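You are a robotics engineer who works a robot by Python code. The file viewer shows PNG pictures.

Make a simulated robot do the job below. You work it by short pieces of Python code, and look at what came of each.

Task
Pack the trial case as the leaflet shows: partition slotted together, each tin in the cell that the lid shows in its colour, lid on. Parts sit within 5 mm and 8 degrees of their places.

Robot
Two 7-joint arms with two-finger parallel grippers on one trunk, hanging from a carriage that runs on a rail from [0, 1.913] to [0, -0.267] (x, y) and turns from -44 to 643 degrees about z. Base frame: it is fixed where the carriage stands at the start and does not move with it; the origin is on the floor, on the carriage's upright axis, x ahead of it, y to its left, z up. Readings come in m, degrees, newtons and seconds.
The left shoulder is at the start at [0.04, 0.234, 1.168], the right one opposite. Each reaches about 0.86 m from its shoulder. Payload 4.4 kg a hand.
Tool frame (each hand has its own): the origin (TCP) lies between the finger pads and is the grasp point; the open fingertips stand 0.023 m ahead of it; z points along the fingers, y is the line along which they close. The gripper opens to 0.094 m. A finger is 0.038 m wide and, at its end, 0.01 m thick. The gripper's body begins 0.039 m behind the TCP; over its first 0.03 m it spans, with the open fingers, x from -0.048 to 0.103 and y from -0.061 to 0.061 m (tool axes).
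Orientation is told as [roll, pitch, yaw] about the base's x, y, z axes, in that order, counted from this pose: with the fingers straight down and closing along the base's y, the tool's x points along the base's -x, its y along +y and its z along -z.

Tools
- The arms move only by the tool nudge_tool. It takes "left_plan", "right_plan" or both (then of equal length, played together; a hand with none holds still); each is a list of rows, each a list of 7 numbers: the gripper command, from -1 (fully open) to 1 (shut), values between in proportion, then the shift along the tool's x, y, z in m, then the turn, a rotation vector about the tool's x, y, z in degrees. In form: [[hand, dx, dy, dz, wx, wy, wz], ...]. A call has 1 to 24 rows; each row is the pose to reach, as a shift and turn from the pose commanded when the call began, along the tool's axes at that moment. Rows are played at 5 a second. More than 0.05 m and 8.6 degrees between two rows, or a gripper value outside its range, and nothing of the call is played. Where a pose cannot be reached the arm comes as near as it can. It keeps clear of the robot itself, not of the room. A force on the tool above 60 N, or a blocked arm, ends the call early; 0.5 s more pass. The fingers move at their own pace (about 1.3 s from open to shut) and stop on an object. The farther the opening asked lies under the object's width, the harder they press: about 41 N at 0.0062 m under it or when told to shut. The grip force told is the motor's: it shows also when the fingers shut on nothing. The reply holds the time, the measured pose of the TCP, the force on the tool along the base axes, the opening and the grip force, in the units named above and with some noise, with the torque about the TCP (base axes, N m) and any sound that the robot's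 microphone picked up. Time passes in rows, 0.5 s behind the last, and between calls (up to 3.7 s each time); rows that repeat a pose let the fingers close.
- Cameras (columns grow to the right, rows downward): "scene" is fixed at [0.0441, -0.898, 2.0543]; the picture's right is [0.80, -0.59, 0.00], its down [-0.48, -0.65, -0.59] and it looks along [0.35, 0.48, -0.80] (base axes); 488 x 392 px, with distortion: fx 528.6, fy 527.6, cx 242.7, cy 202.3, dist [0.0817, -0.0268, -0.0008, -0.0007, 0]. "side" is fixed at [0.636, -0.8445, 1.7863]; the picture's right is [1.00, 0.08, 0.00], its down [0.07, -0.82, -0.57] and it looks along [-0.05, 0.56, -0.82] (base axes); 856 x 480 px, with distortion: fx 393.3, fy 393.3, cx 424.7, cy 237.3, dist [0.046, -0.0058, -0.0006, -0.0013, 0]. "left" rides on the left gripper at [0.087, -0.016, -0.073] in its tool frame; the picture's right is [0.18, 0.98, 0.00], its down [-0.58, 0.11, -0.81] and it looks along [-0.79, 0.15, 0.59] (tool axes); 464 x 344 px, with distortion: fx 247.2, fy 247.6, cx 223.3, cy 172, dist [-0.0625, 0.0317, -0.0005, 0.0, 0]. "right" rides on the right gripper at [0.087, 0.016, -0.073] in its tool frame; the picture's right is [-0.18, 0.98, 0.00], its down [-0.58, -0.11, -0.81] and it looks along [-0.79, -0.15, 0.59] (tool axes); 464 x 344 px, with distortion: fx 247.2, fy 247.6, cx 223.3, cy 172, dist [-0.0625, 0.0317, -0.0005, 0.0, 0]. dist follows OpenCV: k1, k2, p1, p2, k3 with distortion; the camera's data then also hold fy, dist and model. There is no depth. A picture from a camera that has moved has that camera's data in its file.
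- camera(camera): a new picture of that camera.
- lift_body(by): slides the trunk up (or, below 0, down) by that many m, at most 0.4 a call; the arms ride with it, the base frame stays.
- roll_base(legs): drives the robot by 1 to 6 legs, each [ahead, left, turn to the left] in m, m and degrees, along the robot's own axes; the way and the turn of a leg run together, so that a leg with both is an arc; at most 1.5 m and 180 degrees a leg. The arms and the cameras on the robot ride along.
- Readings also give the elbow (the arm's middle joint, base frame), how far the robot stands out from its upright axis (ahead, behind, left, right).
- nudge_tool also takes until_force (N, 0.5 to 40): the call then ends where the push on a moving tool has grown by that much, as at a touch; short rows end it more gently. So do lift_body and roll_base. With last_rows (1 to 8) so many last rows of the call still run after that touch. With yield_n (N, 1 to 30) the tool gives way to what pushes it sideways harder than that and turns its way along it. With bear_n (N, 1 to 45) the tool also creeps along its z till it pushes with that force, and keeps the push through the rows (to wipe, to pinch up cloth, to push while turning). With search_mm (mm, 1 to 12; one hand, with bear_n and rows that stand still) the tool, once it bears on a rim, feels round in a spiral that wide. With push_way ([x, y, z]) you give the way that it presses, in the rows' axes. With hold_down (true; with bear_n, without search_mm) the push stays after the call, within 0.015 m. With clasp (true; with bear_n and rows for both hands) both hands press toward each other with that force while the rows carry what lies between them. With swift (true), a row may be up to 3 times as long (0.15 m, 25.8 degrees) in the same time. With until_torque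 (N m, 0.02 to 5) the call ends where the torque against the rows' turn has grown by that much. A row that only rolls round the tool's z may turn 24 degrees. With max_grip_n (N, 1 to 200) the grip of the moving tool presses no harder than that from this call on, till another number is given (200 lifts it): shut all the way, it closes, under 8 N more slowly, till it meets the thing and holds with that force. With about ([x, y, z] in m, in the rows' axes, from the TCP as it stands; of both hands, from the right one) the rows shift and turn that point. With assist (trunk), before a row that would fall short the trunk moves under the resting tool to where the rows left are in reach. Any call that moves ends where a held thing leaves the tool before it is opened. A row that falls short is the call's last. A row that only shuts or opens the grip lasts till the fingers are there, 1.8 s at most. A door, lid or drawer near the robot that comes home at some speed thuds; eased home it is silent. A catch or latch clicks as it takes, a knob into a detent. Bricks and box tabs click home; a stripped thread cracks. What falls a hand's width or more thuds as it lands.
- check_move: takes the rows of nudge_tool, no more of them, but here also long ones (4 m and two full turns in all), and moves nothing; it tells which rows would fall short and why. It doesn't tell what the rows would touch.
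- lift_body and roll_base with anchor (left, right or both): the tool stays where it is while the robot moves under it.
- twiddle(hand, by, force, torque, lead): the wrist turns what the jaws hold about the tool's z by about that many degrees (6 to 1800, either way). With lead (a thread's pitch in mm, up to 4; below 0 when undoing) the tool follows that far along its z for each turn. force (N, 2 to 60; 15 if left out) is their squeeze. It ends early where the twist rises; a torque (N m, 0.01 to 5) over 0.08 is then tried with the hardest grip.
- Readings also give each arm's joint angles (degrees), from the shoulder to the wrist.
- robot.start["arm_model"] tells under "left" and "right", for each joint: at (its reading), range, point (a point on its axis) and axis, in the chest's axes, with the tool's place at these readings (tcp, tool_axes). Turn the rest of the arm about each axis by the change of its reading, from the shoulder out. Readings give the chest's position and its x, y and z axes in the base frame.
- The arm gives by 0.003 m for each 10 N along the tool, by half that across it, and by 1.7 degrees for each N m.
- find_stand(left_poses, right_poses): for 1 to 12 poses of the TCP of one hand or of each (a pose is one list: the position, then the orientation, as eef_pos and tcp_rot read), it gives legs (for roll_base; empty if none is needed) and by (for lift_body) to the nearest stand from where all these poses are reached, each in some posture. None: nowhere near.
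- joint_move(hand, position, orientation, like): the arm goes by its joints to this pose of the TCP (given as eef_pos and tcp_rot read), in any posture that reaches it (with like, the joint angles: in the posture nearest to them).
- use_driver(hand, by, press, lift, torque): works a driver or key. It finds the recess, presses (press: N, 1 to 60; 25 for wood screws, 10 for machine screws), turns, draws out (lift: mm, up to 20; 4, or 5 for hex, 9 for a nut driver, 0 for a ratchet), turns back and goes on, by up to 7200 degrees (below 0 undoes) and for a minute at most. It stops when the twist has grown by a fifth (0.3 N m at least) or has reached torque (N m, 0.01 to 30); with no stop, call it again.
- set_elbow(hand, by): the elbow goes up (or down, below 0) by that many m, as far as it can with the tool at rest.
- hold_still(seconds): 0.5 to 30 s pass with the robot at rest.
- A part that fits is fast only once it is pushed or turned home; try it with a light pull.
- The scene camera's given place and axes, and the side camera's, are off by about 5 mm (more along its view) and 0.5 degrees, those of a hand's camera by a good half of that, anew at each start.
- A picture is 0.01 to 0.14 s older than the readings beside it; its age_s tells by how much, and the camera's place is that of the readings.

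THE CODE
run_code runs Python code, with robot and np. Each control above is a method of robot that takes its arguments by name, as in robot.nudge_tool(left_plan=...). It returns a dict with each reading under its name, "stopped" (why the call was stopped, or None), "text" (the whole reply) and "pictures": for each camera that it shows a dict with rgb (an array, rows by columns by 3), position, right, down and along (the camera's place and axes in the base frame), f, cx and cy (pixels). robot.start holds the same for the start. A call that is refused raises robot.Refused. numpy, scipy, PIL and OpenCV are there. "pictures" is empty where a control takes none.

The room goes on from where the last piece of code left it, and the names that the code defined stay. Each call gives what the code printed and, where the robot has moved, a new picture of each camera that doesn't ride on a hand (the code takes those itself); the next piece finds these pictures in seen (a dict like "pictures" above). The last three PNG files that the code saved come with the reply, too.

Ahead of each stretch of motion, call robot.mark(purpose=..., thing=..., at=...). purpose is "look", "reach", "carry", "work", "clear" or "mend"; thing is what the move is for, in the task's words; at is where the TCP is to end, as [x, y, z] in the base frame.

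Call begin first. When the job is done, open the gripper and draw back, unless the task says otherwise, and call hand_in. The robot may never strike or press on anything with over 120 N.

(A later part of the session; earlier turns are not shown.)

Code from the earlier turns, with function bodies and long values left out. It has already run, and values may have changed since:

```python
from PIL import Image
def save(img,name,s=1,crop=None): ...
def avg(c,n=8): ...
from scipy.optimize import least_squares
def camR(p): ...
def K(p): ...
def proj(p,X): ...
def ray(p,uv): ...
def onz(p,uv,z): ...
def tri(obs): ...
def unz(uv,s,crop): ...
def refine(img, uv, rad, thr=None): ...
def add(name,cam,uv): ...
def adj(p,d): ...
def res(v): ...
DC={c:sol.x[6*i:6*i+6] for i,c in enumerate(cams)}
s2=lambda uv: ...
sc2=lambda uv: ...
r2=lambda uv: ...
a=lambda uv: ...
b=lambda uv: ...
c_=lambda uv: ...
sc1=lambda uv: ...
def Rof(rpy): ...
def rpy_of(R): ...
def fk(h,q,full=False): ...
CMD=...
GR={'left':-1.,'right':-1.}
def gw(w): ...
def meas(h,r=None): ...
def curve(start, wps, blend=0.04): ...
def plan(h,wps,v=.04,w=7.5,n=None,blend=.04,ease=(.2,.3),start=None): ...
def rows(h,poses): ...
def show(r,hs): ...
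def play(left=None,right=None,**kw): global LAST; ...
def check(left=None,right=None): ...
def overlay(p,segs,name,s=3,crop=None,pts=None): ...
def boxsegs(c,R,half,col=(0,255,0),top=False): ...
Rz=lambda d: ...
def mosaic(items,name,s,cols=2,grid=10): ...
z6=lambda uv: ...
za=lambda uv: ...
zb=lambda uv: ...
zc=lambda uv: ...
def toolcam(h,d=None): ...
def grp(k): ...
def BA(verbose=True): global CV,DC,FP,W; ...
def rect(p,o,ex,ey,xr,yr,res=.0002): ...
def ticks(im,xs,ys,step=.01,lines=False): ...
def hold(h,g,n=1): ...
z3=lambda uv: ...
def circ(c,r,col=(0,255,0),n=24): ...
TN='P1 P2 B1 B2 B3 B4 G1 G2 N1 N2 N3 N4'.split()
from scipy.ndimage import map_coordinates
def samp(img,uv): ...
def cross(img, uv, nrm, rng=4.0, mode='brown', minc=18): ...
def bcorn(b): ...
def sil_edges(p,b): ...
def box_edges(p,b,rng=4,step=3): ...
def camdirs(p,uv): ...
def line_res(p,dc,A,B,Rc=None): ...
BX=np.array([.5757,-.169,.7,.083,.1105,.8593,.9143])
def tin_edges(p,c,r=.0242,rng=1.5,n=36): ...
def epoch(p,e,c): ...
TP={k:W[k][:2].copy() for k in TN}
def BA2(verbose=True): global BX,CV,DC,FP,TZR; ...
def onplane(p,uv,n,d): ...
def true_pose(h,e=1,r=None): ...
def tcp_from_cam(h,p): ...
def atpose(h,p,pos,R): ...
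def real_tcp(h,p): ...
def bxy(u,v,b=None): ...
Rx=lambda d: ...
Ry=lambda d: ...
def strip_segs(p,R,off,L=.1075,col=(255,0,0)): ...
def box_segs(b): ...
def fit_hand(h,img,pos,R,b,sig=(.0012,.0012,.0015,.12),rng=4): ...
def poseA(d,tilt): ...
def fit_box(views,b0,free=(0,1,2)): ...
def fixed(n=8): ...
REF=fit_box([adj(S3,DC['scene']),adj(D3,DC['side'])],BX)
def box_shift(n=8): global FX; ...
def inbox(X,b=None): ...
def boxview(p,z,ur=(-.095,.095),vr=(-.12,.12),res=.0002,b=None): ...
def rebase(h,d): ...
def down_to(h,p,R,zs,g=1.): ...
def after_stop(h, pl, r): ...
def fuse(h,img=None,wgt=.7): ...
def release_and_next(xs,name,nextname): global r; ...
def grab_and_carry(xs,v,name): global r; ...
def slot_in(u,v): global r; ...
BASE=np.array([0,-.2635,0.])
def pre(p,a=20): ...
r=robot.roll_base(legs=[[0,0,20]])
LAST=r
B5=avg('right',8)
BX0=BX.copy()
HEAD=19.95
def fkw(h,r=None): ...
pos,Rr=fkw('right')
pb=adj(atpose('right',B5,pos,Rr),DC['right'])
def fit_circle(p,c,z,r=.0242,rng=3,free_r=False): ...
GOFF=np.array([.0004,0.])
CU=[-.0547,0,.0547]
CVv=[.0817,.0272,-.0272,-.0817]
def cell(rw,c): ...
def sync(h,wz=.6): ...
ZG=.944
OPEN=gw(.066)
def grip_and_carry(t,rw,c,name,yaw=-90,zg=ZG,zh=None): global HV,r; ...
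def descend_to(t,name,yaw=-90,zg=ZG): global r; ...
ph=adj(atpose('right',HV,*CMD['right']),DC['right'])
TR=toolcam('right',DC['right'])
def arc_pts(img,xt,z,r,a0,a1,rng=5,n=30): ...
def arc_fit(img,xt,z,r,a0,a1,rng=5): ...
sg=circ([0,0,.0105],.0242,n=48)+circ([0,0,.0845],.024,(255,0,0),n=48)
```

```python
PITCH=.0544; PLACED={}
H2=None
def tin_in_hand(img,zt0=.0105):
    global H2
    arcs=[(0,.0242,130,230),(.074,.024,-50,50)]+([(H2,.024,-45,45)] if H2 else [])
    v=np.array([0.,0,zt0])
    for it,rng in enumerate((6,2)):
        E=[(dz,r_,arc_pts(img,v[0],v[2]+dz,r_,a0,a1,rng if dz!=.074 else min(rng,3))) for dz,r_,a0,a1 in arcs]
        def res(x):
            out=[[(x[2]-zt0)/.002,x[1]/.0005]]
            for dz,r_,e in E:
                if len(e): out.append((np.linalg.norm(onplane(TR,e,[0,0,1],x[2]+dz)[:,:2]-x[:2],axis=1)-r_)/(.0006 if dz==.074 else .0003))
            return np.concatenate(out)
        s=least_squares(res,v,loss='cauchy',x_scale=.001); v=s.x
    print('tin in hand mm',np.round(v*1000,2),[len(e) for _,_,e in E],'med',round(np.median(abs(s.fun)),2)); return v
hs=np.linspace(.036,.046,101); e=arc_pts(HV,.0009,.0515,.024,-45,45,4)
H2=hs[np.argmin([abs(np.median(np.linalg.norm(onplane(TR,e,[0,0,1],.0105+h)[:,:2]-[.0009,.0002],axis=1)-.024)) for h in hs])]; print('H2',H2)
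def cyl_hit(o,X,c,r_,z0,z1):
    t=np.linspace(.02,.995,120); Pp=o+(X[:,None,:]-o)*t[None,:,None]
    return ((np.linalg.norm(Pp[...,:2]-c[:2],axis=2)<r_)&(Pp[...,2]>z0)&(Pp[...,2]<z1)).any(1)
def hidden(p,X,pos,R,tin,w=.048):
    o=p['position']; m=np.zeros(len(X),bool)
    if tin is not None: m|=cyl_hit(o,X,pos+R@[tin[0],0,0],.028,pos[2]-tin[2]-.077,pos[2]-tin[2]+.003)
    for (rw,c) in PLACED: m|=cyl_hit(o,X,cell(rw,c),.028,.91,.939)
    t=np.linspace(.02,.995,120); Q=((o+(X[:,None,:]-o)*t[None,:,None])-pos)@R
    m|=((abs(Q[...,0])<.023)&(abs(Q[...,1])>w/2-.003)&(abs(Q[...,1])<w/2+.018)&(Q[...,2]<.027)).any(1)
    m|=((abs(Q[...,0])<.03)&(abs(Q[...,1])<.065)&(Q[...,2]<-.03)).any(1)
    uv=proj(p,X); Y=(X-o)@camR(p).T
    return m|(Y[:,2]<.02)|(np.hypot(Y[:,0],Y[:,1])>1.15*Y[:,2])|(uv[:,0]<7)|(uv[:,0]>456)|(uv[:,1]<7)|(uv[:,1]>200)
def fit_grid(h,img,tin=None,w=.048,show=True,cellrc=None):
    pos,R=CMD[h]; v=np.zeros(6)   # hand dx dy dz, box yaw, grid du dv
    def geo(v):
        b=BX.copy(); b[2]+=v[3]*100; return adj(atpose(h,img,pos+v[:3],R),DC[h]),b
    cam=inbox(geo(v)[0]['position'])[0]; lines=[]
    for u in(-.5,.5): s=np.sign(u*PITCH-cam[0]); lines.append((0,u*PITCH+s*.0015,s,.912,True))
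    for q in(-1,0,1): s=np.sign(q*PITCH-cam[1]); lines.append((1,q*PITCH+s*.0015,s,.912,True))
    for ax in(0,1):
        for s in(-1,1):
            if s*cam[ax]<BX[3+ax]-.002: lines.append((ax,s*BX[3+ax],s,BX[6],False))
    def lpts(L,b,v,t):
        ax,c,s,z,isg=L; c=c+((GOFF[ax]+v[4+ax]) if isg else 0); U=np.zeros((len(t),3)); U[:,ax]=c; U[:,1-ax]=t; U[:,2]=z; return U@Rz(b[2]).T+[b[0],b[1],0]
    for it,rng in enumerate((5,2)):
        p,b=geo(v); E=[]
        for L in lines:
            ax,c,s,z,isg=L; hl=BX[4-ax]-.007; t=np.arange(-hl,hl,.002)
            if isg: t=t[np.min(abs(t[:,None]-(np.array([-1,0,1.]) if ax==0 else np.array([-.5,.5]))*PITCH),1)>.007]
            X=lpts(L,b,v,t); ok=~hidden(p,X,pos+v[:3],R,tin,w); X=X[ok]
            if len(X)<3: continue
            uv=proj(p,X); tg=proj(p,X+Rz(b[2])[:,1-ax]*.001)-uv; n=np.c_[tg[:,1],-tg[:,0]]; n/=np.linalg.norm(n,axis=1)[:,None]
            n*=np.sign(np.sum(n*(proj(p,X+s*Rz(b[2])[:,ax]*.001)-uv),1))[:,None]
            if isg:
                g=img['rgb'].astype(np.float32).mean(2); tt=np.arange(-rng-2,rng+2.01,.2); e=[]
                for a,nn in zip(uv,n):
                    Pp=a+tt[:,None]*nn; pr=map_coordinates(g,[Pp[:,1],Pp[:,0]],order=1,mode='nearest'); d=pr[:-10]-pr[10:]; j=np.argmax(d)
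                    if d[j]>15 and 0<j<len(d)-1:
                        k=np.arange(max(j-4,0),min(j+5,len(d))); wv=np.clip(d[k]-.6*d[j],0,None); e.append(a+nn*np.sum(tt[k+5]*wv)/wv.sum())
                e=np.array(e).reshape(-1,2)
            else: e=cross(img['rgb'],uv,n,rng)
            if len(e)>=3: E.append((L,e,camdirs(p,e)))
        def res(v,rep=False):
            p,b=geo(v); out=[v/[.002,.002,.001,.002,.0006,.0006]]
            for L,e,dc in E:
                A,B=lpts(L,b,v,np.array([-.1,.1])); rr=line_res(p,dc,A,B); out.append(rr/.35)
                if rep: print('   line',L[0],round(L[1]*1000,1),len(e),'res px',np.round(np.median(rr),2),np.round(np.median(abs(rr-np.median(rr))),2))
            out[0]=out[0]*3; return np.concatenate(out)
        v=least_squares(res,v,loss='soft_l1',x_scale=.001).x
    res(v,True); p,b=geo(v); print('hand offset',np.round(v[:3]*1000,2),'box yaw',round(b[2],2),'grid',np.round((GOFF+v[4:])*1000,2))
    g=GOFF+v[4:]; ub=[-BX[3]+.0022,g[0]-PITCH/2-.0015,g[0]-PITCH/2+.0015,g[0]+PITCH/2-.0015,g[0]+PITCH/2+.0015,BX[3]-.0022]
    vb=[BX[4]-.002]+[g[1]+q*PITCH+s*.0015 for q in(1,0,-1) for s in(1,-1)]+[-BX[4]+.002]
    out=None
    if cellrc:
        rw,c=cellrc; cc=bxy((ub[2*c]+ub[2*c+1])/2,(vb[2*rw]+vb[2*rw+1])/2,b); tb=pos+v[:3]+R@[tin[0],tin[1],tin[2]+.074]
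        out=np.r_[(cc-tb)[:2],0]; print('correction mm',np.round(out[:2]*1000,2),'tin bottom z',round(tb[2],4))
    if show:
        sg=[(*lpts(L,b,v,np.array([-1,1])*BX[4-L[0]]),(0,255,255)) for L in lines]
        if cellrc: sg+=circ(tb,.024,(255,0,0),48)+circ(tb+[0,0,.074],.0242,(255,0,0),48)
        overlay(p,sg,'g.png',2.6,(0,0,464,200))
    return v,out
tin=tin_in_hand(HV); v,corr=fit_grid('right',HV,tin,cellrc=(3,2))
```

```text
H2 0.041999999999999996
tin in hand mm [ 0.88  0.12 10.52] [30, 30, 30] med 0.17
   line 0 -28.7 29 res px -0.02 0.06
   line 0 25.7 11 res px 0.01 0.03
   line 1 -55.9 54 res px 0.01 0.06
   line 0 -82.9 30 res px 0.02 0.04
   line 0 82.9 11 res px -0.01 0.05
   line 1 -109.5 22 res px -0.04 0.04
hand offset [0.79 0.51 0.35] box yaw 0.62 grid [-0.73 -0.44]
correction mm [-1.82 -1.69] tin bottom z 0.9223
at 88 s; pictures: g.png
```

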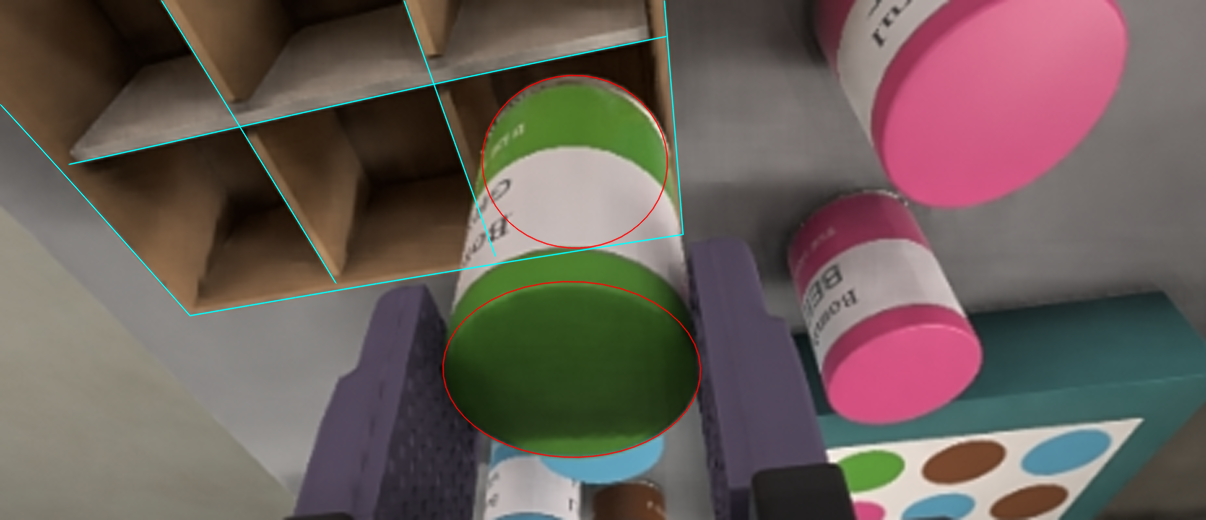

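```python
def insert(corr,v,tin,zstop=None):
    global r
    p0,R=CMD['right'][0].copy(),CMD['right'][1]; p=p0+corr
    zf=p0[2]-((p0[2]+v[2]-tin[2]-.074)-.862)      # commanded z at floor contact
    pl=[(p0+corr*.8+[0,0,-.002],R,1.)]+down_to('right',p,R,[p0[2]-.005,p0[2]-.009,p0[2]-.014])
    if zstop is None: pl+=down_to('right',p,R,list(np.linspace(p0[2]-.014,zf+.006,5)[1:])+[zf+.003,zf+.001,zf-.0005,zf-.002,zf-.003,zf-.004])
    else: pl+=down_to('right',p,R,list(np.linspace(p0[2]-.014,zstop+.003,4)[1:])+[zstop])
    r=play(right=pl,until_force=4); k=after_stop('right',pl,r); sync('right'); print('floor z expected',round(zf,4),'now',round(CMD['right'][0][2],4))
    return abs(CMD['right'][0][2]-(zstop or zf))<.004
ok=insert(corr,v,tin); print(ok)
save(avg('right',3),'r.png',2,(0,0,464,220))
```

```text
right pos [ 0.6319 -0.2514  0.9475] rot [-0.2, -0.1, -89.5] err mm [-0.1 -0.3  5.3] deg [-0.1   0.2   0.05] F [0.6, 0.3, -0.3] T [-0.02, 0.03, -0.01] w 0.0479 14.6 q [84.9, 35.4, -92.3, 83.8, -93.4, 84.5, -21.9]
  t 91.5 stopped stopped in row 12 (right hand): the force on the tool changed by as much as was asked; the commanded pose now lies on the row's line, as far along as the tool got chest [-0.0003, -0.263, 1.1745] [("right joints allow a turn about the tool's z of", [190.0, -150.0]), ('stopped in row 12 (right hand)', "the force on the tool changed by as much as was asked; the commanded pose now lies on the row's line, as far along as the tool got")]
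sync right [-0.1  0.4  0.5]
floor z expected 0.9462 now 0.9478
True
at 91 s; pictures: scene, side, r.png
```

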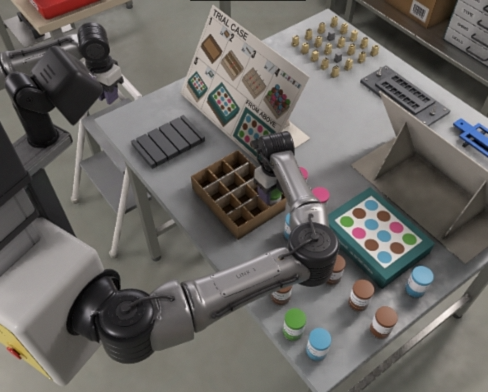

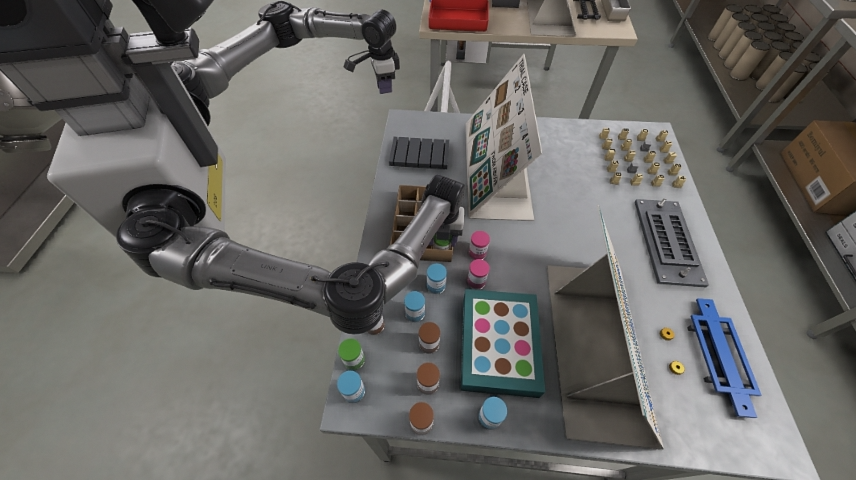

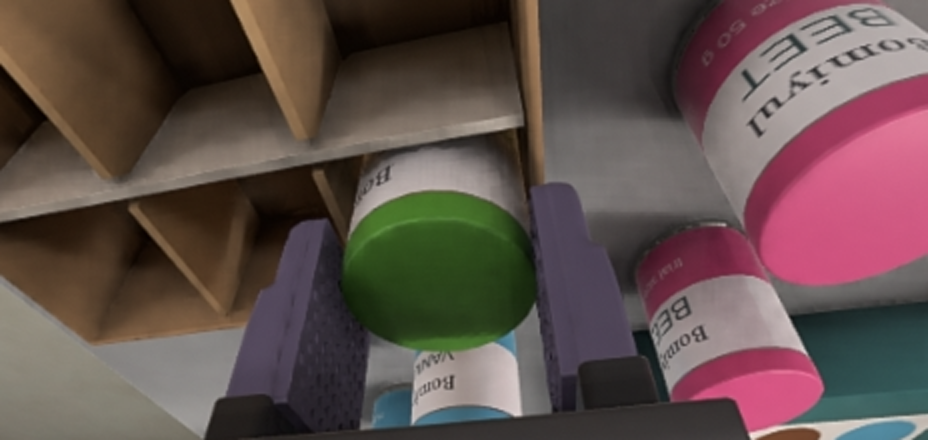

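```python
BX[2]=.55; GOFF=np.array([-.0003,-.0002])
def release(name,rc):
    global r
    PLACED[rc]=name; p,R=CMD['right']
    robot.mark(purpose='clear',thing=name,at=p.tolist())
    r=play(right=[(p.copy(),R,gw(.062))])
def reach(t,name,yaw=-90,zg=ZG):
    global r
    p,R=CMD['right']; G=np.r_[TP[t],zg]; Rg=Rof([0,0,yaw]); zt=.995
    robot.mark(purpose='reach',thing=name,at=G.tolist())
    pl=plan('right',[(np.r_[p[:2],zt],R,GR['right']),(np.r_[G[:2],zt],Rg,OPEN),(G,Rg,OPEN)],v=.042,blend=[.028,.03],ease=(.25,.4),w=8.2)
    r=play(right=pl); sync('right')
    img=avg('right',3); x=tin_in_hand(img,zg-.9335); return x,img
def fetch(t,name,rc,yawg=-90,yawp=-90,zg=ZG,zh=None):
    global tin,v,corr
    x,img=reach(t,name,yawg,zg)
    if np.abs(x[:2]).max()>.004: save(img,'r.png',2); print('tin not centred'); return False
    if grip_and_carry(t,*rc,name,yawp,zg,zh) is None: return False
    tin=tin_in_hand(HV,zg-.9335); v,corr=fit_grid('right',HV,tin,cellrc=rc); return True
release('first green tin',(3,2))
fetch('P2','first pink tin',(2,2))
```

```text
right pos [ 0.6315 -0.2527  0.9489] rot [-0.2, -0.1, -89.6] err mm [-0.5 -1.9  1.1] deg [-0.1   0.2  -0.05] F [-0.2, -0.7, 0.4] T [-0.02, 0.0, -0.01] w 0.0619 0.0 q [84.9, 35.6, -92.3, 84.0, -93.4, 84.5, -21.8]
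  t 92.2 stopped None chest [-0.0003, -0.263, 1.1746] [('left_mean force', [0.21, 0.23, -0.13]), ('right_mean force', [0.05, 0.4, 0.09]), ("right joints allow a turn about the tool's z of", [190.0, -150.0])]
right pos [ 0.7318 -0.3351  0.9426] rot [-0.4, -0.3, -90.0] err mm [ 1.5 -2.3 -1.4] deg [-0.3  0.4 -0. ] F [-0.2, -0.1, -0.2] T [0.03, 0.0, 0.01] w 0.0688 0.1 q [84.0, 36.2, -90.8, 62.3, -92.3, 84.3, -43.7]
  t 94.2 stopped None chest [-0.0003, -0.263, 1.1746] [("right joints allow a turn about the tool's z of", [210.0, -120.0])]
sync right [-0.  -1.8 -1.3]
tin in hand mm [ 2.23 -0.02  8.9 ] [30, 29, 30] med 0.53
right pos [ 0.7317 -0.335   0.9422] rot [-0.4, -0.2, -90.0] err mm [ 1.5 -0.7 -1. ] deg [-0.2  0.4 -0. ] F [0.2, 0.2, -0.9] T [-0.02, 0.0, -0.04] w 0.048 15.6 q [83.9, 36.2, -90.8, 62.3, -92.3, 84.2, -43.8]
  t 96.0 stopped None chest [-0.0003, -0.263, 1.1746] [('left_mean force', [0.0, -0.27, -0.04]), ('right_mean force', [-0.12, 0.02, -0.14]), ("right joints allow a turn about the tool's z of", [210.0, -120.0])]
right pos [ 0.6329 -0.1936  1.0064] rot [-0.1, -0.2, -89.6] err mm [ 0.4  1.7 -0.6] deg [-0.2   0.1  -0.15] F [-0.2, -0.6, -1.2] T [0.02, -0.02, -0.01] w 0.048 14.3 q [89.9, 27.3, -90.4, 77.3, -90.0, 89.8, -20.4]
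  t 98.4 stopped None chest [0.0, -0.2636, 1.1733] [("right joints allow a turn about the tool's z of", [190.0, -150.0])]
sync right [1.  2.4 0.1]
tin in hand mm [2.29 0.11 8.52] [30, 30, 30] med 0.25
   line 0 -28.7 30 res px -0.03 0.06
   line 0 25.7 10 res px 0.03 0.03
   line 1 -55.9 20 res px -0.22 0.05
   line 1 -1.5 47 res px 0.08 0.04
   line 0 -82.9 60 res px -0.01 0.05
   line 0 82.9 13 res px 0.06 0.11
hand offset [-0.08  2.17  0.85] box yaw 0.72 grid [-0.75 -0.26]
correction mm [-0.97 -6.28] tin bottom z 0.9254
at 98 s; pictures: scene, side, g.png
```

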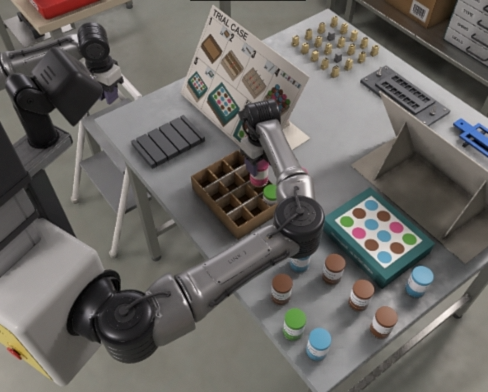

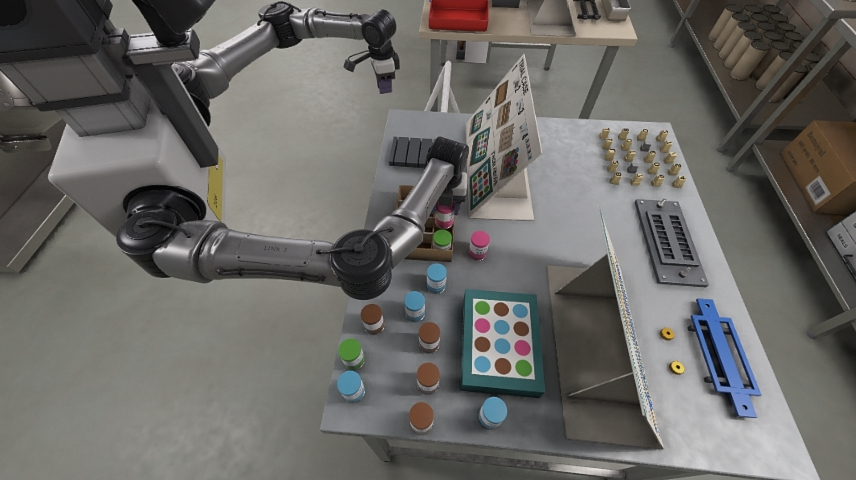

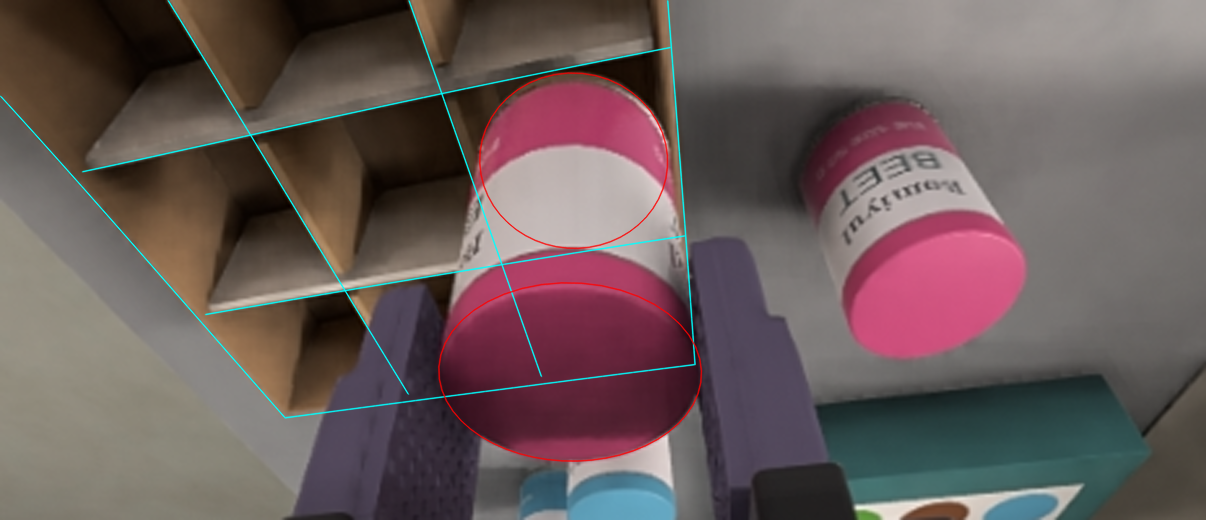

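```python
ok=insert(corr,v,tin); print(ok)
save(avg('right',3),'r.png',2,(0,0,464,220))
FX=fixed(8); print(fit_box(FX,BX)[:3]-REF[:3]+BX0[:3],BX[:3])
```

```text
right pos [ 0.6324 -0.1993  0.9962] rot [-0.1, -0.2, -89.6] err mm [ 0.   0.3 56.5] deg [-0.2   0.1  -0.15] F [-0.5, 0.3, -1.0] T [0.02, -0.05, 0.01] w 0.0481 15.3 q [88.9, 28.5, -90.7, 78.8, -90.6, 88.9, -20.2]
  t 100.1 stopped stopped in row 5 (right hand): the force on the tool changed by as much as was asked; the commanded pose now lies on the row's line, as far along as the tool got chest [0.0, -0.2636, 1.1733] [("right joints allow a turn about the tool's z of", [190.0, -150.0]), ('stopped in row 5 (right hand)', "the force on the tool changed by as much as was asked; the commanded pose now lies on the row's line, as far along as the tool got")]
sync right [-0.9 -0.1 -0.1]
floor z expected 0.9437 now 0.9961
False
[ 0.5776 -0.1682  0.7409] [ 0.5777 -0.1684  0.55  ]
at 100 s; pictures: scene, side, r.png
```

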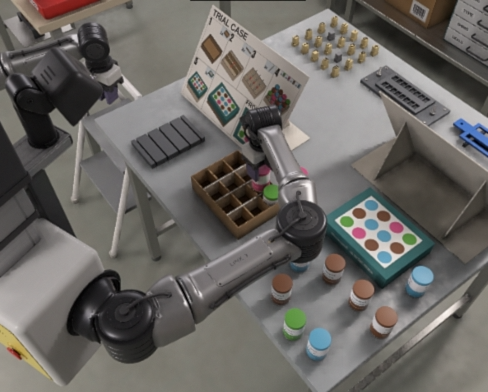

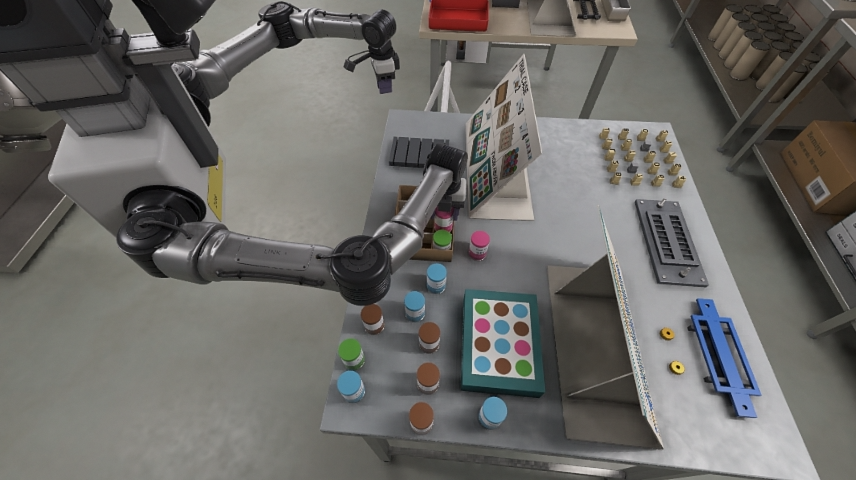

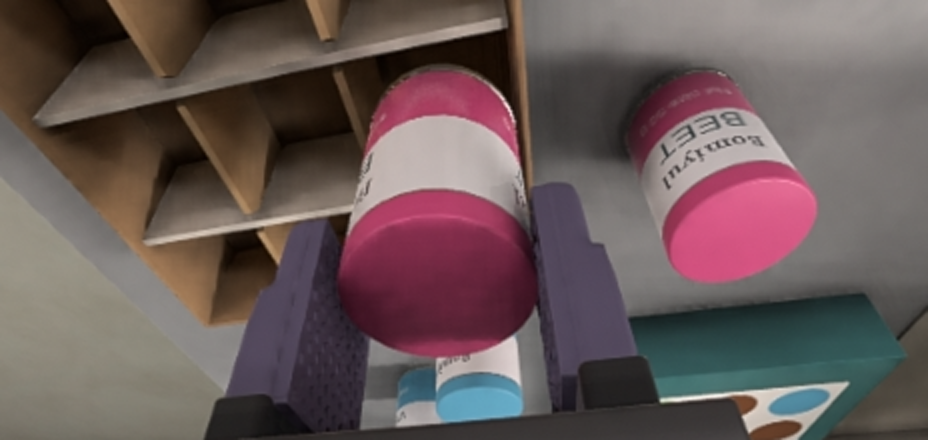

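```python
HV2=avg('right',6)
tin=tin_in_hand(HV2,.0085); v,corr=fit_grid('right',HV2,tin,cellrc=(2,2))
ph=adj(atpose('right',HV2,CMD['right'][0]+v[:3],CMD['right'][1]),DC['right'])
Image.fromarray(boxview(ph,.914,(.0,.1),(-.07,.02),.0001)).save('a.png')
mosaic([(HV,(160,0,290,190)),(HV2,(160,0,290,190))],'b.png',5)
```

```text
tin in hand mm [1.16 0.03 8.54] [30, 30, 30] med 0.63
   line 0 -28.7 28 res px 0.02 0.08
   line 0 25.7 11 res px -0.13 0.05
   line 1 -55.9 21 res px 0.04 0.07
   line 1 -1.5 62 res px -0.03 0.05
   line 0 -82.9 53 res px 0.0 0.06
   line 0 82.9 21 res px 0.04 0.06
hand offset [ 0.22  0.98 -0.05] box yaw 0.7 grid [-0.91 -0.25]
correction mm [0.43 2.4 ] tin bottom z 0.9136
at 100 s; pictures: g.png, a.png, b.png
```

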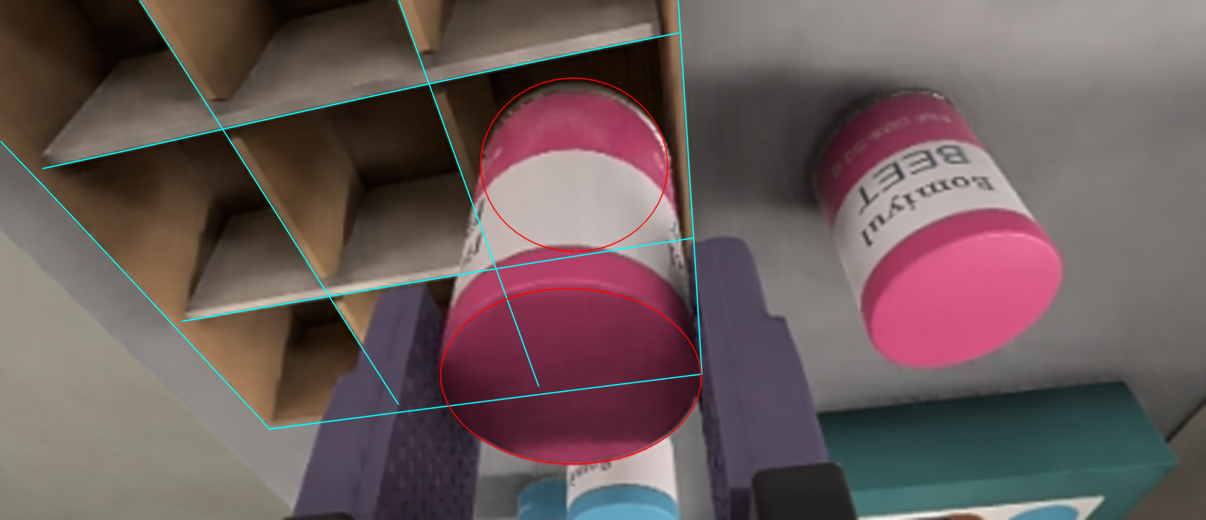

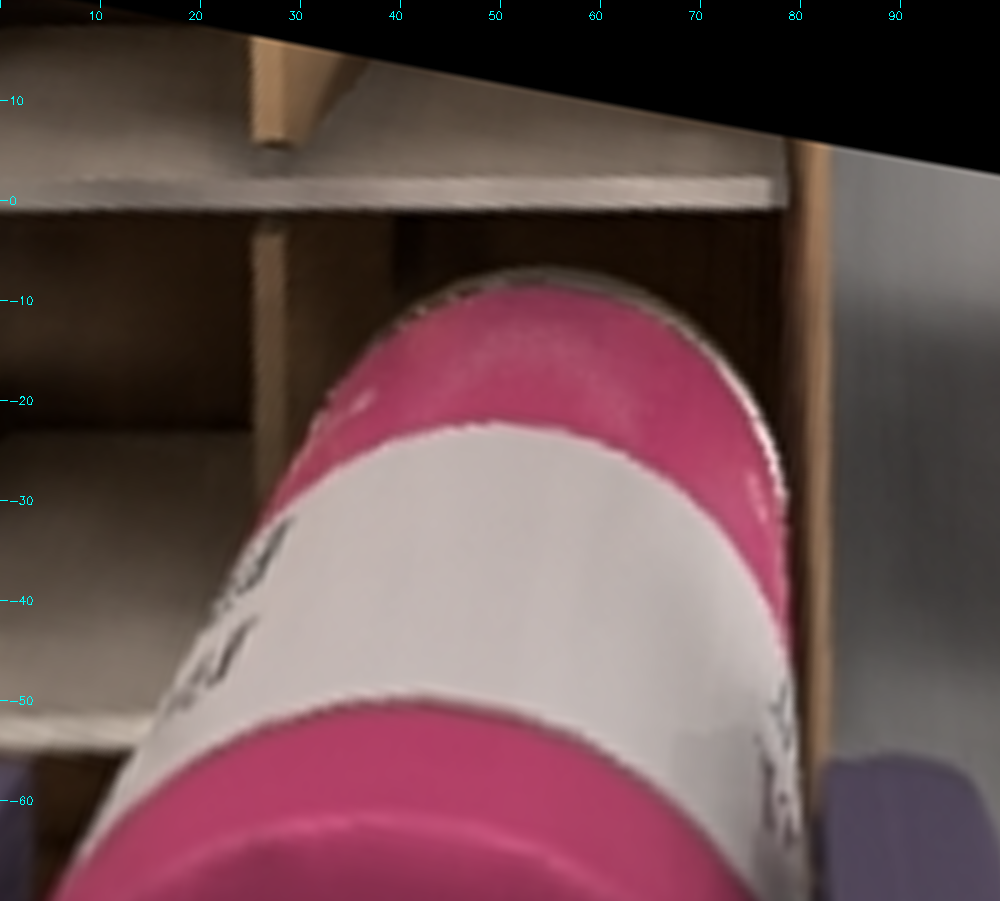

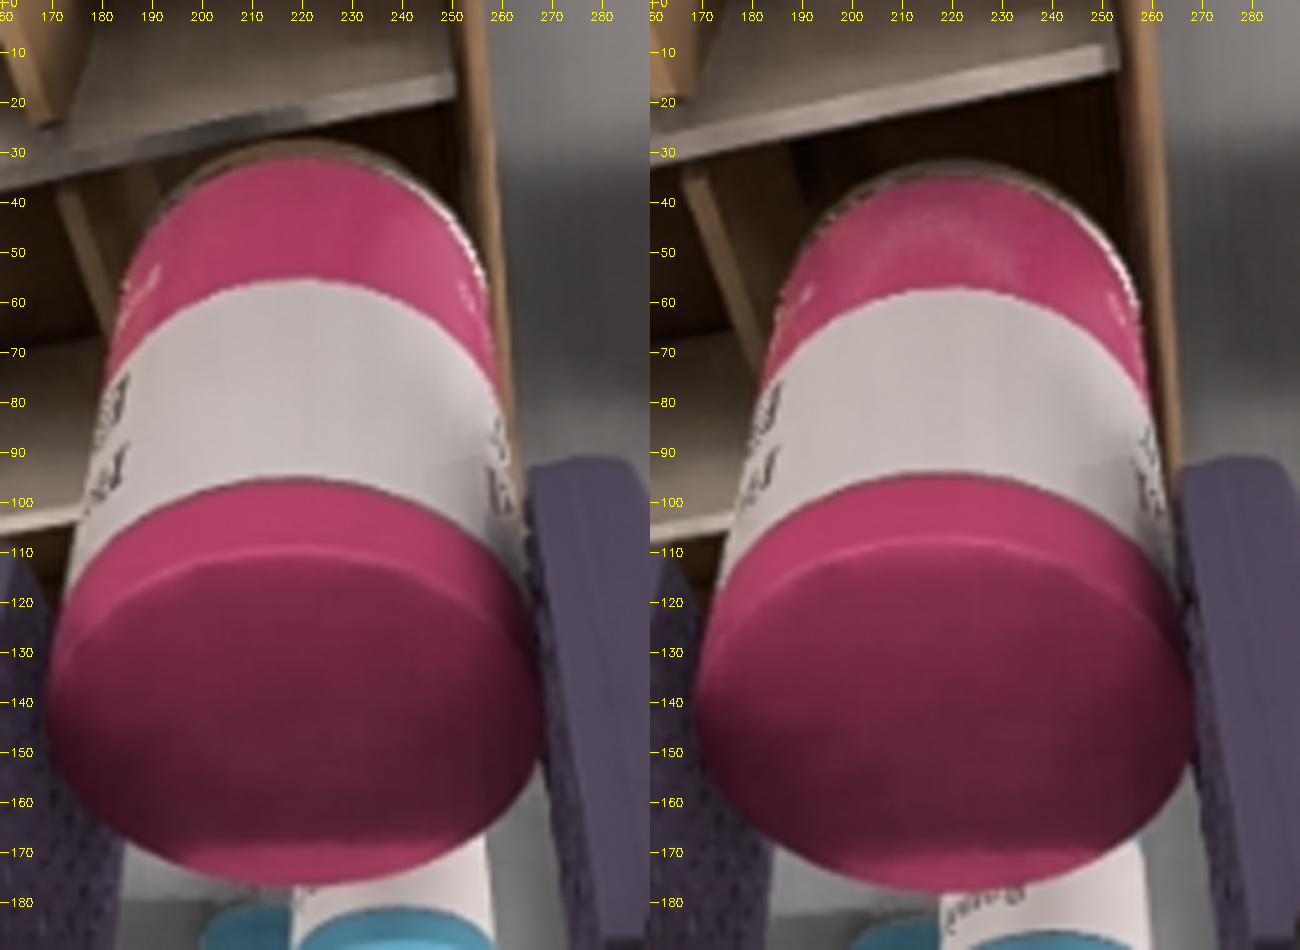

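```python
HT=.0754; H2=.043
def tin_frame(x):
    Rt=Ry(np.degrees(x[3]*10)); return np.array(x[:3]),Rt
def tin_in_hand(img,zt0=.011,tilt_sd=.3):
    arcs=[(0,.0242,130,230),(HT,.024,-50,50),(H2,.024,-45,45),(H1,.0242,-50,50)]
    v=np.array([0.,0,zt0,0])
    for it,rng in enumerate((7,3,2)):
        c,Rt=tin_frame(v); E=[]
        for dz,r_,a0,a1 in arcs:
            t=np.radians(np.linspace(a0,a1,30)); f=lambda t:proj(TR,c+np.c_[r_*np.cos(t),r_*np.sin(t),0*t+dz]@Rt.T)
            uv=f(t); tg=f(t+.01)-uv; nn=np.c_[tg[:,1],-tg[:,0]]; nn/=np.linalg.norm(nn,axis=1)[:,None]
            if dz==HT and it==0: continue
            if dz==HT: uv=uv+nn*np.sign(np.sum(nn*(uv-proj(TR,c+Rt@[0,0,dz])),1))[:,None]*.0
            E.append((dz,r_,cross(img['rgb'],uv,nn,rng if dz!=HT else 1.,'any',20)))
        def parts(x):
            c,Rt=tin_frame(x); out=[]
            for dz,r_,e in E:
                if len(e): out.append((dz,np.linalg.norm(((onplane(TR,e,Rt[:,2],c@Rt[:,2]+dz)-c)@Rt)[:,:2],axis=1)-r_))
            return out
        res=lambda x:np.concatenate([[(x[2]-zt0)/.002,x[1]/.0005,np.degrees(x[3]*10)/tilt_sd]]+[d/(.0012 if dz==HT else .0003) for dz,d in parts(x)])
        v=least_squares(res,v,loss='soft_l1',x_scale=.001).x
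    c,Rt=tin_frame(v); bt=c+Rt@[0,0,HT]
    print('tin top',np.round(c*1000,2),'tilt',round(np.degrees(v[3]*10),2),'bottom',np.round(bt*1000,2),'res mm',[(round(dz,3),len(d),round(np.median(d)*1000,2)) for dz,d in parts(v)])
    return np.r_[bt[:2],bt[2]-.074,np.degrees(v[3]*10)]   # stand-in for a plumb tin with the same bottom
# calibrate the cap's lower edge on the plumb pink tin
H1=.0092
for H1 in (.0085,.009,.0095,.010): print(H1); tin_in_hand(HV,.009,.001)
```

```text
0.0085
tin top [ 1.84 -0.04  8.87] tilt -0.0 bottom [ 1.84 -0.04 84.27] res mm [(0, 30, np.float64(0.04)), (0.075, 30, np.float64(-0.23)), (0.043, 30, np.float64(-0.2)), (0.009, 30, np.float64(0.37))]
0.009
tin top [ 1.68 -0.08  8.96] tilt -0.0 bottom [ 1.68 -0.08 84.36] res mm [(0, 30, np.float64(0.03)), (0.075, 30, np.float64(-0.11)), (0.043, 30, np.float64(-0.1)), (0.009, 30, np.float64(0.13))]
0.0095
tin top [ 1.48 -0.14  9.06] tilt 0.0 bottom [ 1.48 -0.14 84.46] res mm [(0, 30, np.float64(-0.01)), (0.075, 30, np.float64(0.06)), (0.043, 30, np.float64(0.03)), (0.009, 30, np.float64(-0.05))]
0.01
tin top [ 1.31 -0.19  9.16] tilt 0.0 bottom [ 1.31 -0.19 84.56] res mm [(0, 30, np.float64(-0.04)), (0.075, 30, np.float64(0.19)), (0.043, 30, np.float64(0.16)), (0.01, 30, np.float64(-0.27))]
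at 100 s; pictures: none, as the robot has not moved
```

```python
H1=.0094
tin=tin_in_hand(HV2,.009,5.); v,corr=fit_grid('right',HV2,tin,cellrc=(2,2)); print(tin,CMD['right'][0])
```

```text
tin top [ 1.88 -0.12  8.9 ] tilt -2.32 bottom [-1.18 -0.12 84.24] res mm [(0, 30, np.float64(-0.04)), (0.075, 30, np.float64(-0.01)), (0.043, 30, np.float64(0.02)), (0.009, 30, np.float64(-0.01))]
   line 0 -28.7 28 res px 0.02 0.08
   line 0 25.7 13 res px -0.09 0.08
   line 1 -55.9 21 res px 0.04 0.07
   line 1 -1.5 62 res px -0.03 0.05
   line 0 -82.9 53 res px 0.0 0.06
   line 0 82.9 22 res px 0.04 0.06
hand offset [ 0.21  0.98 -0.05] box yaw 0.7 grid [-0.91 -0.25]
correction mm [0.56 4.74] tin bottom z 0.9118
[-0.0012 -0.0001  0.0102 -2.3249] [ 0.6316 -0.1997  0.9961]
at 100 s; pictures: g.png
```

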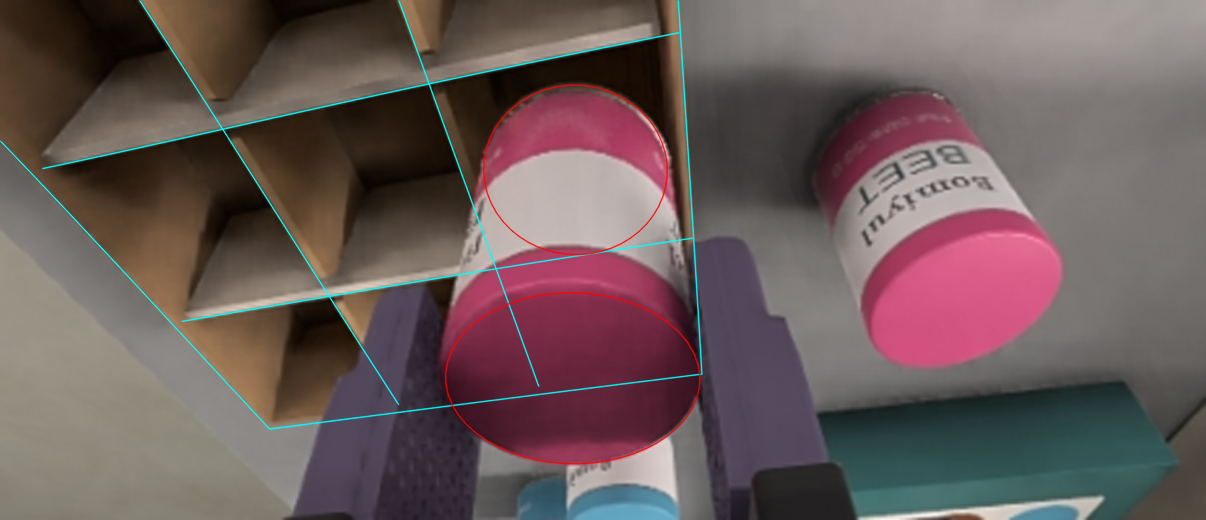

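```python
robot.mark(purpose='mend',thing='first pink tin',at=(CMD['right'][0]+[0,.002,.002]).tolist())
p0,R0_=CMD['right']; bt=np.r_[tin[:2],tin[2]+.074]
Rn=R0_@Ry(-tin[3]); pn=p0+R0_@bt+corr+[0,0,.0025]-Rn@bt; print(pn,rpy_of(Rn))
r=play(right=[((p0+pn)/2+[0,0,.001],R0_@Ry(-tin[3]/2),1.),(pn,Rn,1.)])
HV=avg('right',6); tin=tin_in_hand(HV,.009,5.); v,corr=fit_grid('right',HV,tin,cellrc=(2,2))
```

```text
[ 0.6322 -0.1984  0.9986] [  0.       2.3249 -89.45  ]
right pos [ 0.6322 -0.2005  0.9991] rot [-0.2, 2.3, -89.4] err mm [-0.  -2.1  0.5] deg [-0.03  0.2   0.06] F [0.4, 0.5, -0.4] T [0.0, 0.03, -0.02] w 0.0481 15.9 q [88.6, 29.5, -89.6, 79.4, -90.1, 87.4, -20.6]
  t 100.9 stopped None chest [0.0001, -0.2637, 1.1733] [("right joints allow a turn about the tool's z of", [190.0, -150.0])]
tin top [ 1.87 -0.13  8.91] tilt -2.31 bottom [-1.17 -0.13 84.25] res mm [(0, 30, np.float64(-0.02)), (0.075, 30, np.float64(0.05)), (0.043, 30, np.float64(-0.0)), (0.009, 30, np.float64(-0.01))]
   line 0 -28.7 29 res px 0.08 0.08
   line 0 25.7 14 res px -0.18 0.05
   line 1 -55.9 21 res px 0.13 0.04
   line 1 -1.5 62 res px -0.04 0.06
   line 0 -82.9 56 res px 0.01 0.04
   line 0 82.9 19 res px -0.06 0.08
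hand offset [0.45 0.24 0.64] box yaw 0.68 grid [-0.92 -0.22]
correction mm [-0.24  0.73] tin bottom z 0.915
at 101 s; pictures: scene, side, g.png
```

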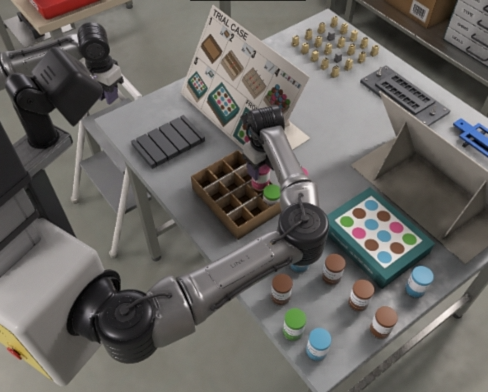

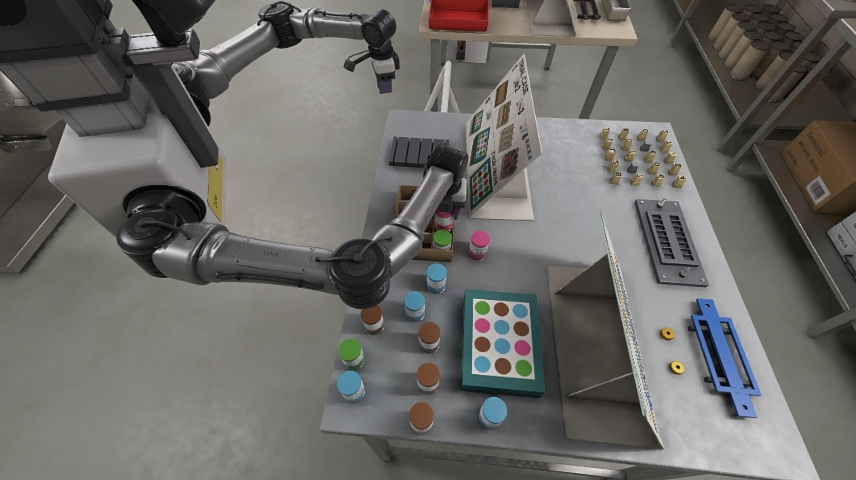

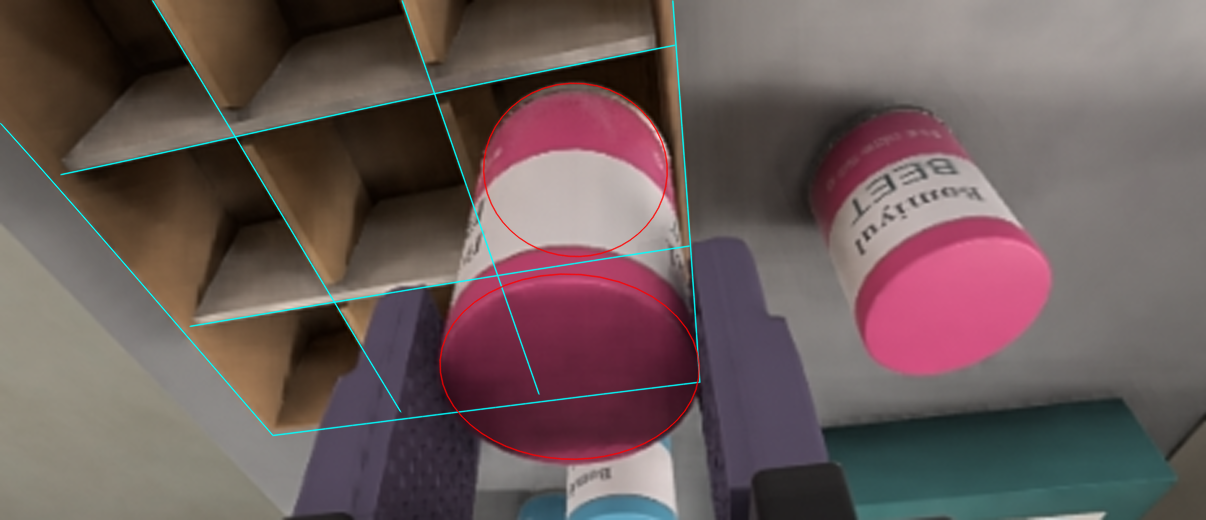

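```python
robot.mark(purpose='carry',thing='first pink tin',at=[*cell(2,2)[:2],.946])
def sync(h,wz=.5,wxy=.4):
    p,R=fkw(h); rd=np.array(LAST[h+'_eef_pos']); est=.8*p+.2*rd; est[2]=.5*p[2]+.5*rd[2]
    d=est-CMD[h][0]; CMD[h][0]=CMD[h][0]+d*[wxy,wxy,wz]; print('sync',h,np.round(d*1000,1))
def insert(corr,v,tin,zstop=None):
    global r
    p0,R=CMD['right'][0].copy(),CMD['right'][1]; p=p0+corr
    zb=p0[2]+v[2]-tin[2]-.074; zf=p0[2]-(zb-.862); ze=p0[2]-(zb-.909)     # commanded z at floor contact, and just inside the cell
    pl=[(p0+corr+[0,0,-.001],R,1.)]+down_to('right',p,R,np.linspace(p0[2]-.001,ze,max(2,int(np.ceil((p0[2]-.001-ze)/.004)))+1)[1:])
    if zstop is None: pl+=down_to('right',p,R,list(np.linspace(ze,zf+.006,5)[1:])+[zf+.003,zf+.001,zf-.0005,zf-.002,zf-.003,zf-.004])
    else: pl+=down_to('right',p,R,list(np.linspace(ze,zstop+.003,4)[1:])+[zstop])
    r=play(right=pl,until_force=3.5); k=after_stop('right',pl,r); sync('right'); print('floor z expected',round(zf,4),'now',round(CMD['right'][0][2],4))
    return abs(CMD['right'][0][2]-(zstop or zf))<.004
ok=insert(corr,v,tin); print(ok)
save(avg('right',3),'r.png',2,(0,0,464,220))
```

```text
right pos [ 0.6311 -0.1993  0.947 ] rot [-0.3, 2.3, -89.4] err mm [-0.9 -1.6  5.4] deg [-0.03  0.3   0.06] F [0.4, -0.3, 0.2] T [0.01, 0.03, -0.02] w 0.0481 14.7 q [84.3, 28.9, -91.2, 78.4, -93.1, 83.1, -20.9]
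  t 104.5 stopped stopped in row 11 (right hand): the force on the tool changed by as much as was asked; the commanded pose now lies on the row's line, as far along as the tool got chest [0.0001, -0.2636, 1.1733] [("right joints allow a turn about the tool's z of", [190.0, -150.0]), ('stopped in row 11 (right hand)', "the force on the tool changed by as much as was asked; the commanded pose now lies on the row's line, as far along as the tool got")]
sync right [-0.3 -1.1 -0.1]
floor z expected 0.9456 now 0.947
True
at 104 s; pictures: scene, side, r.png
```

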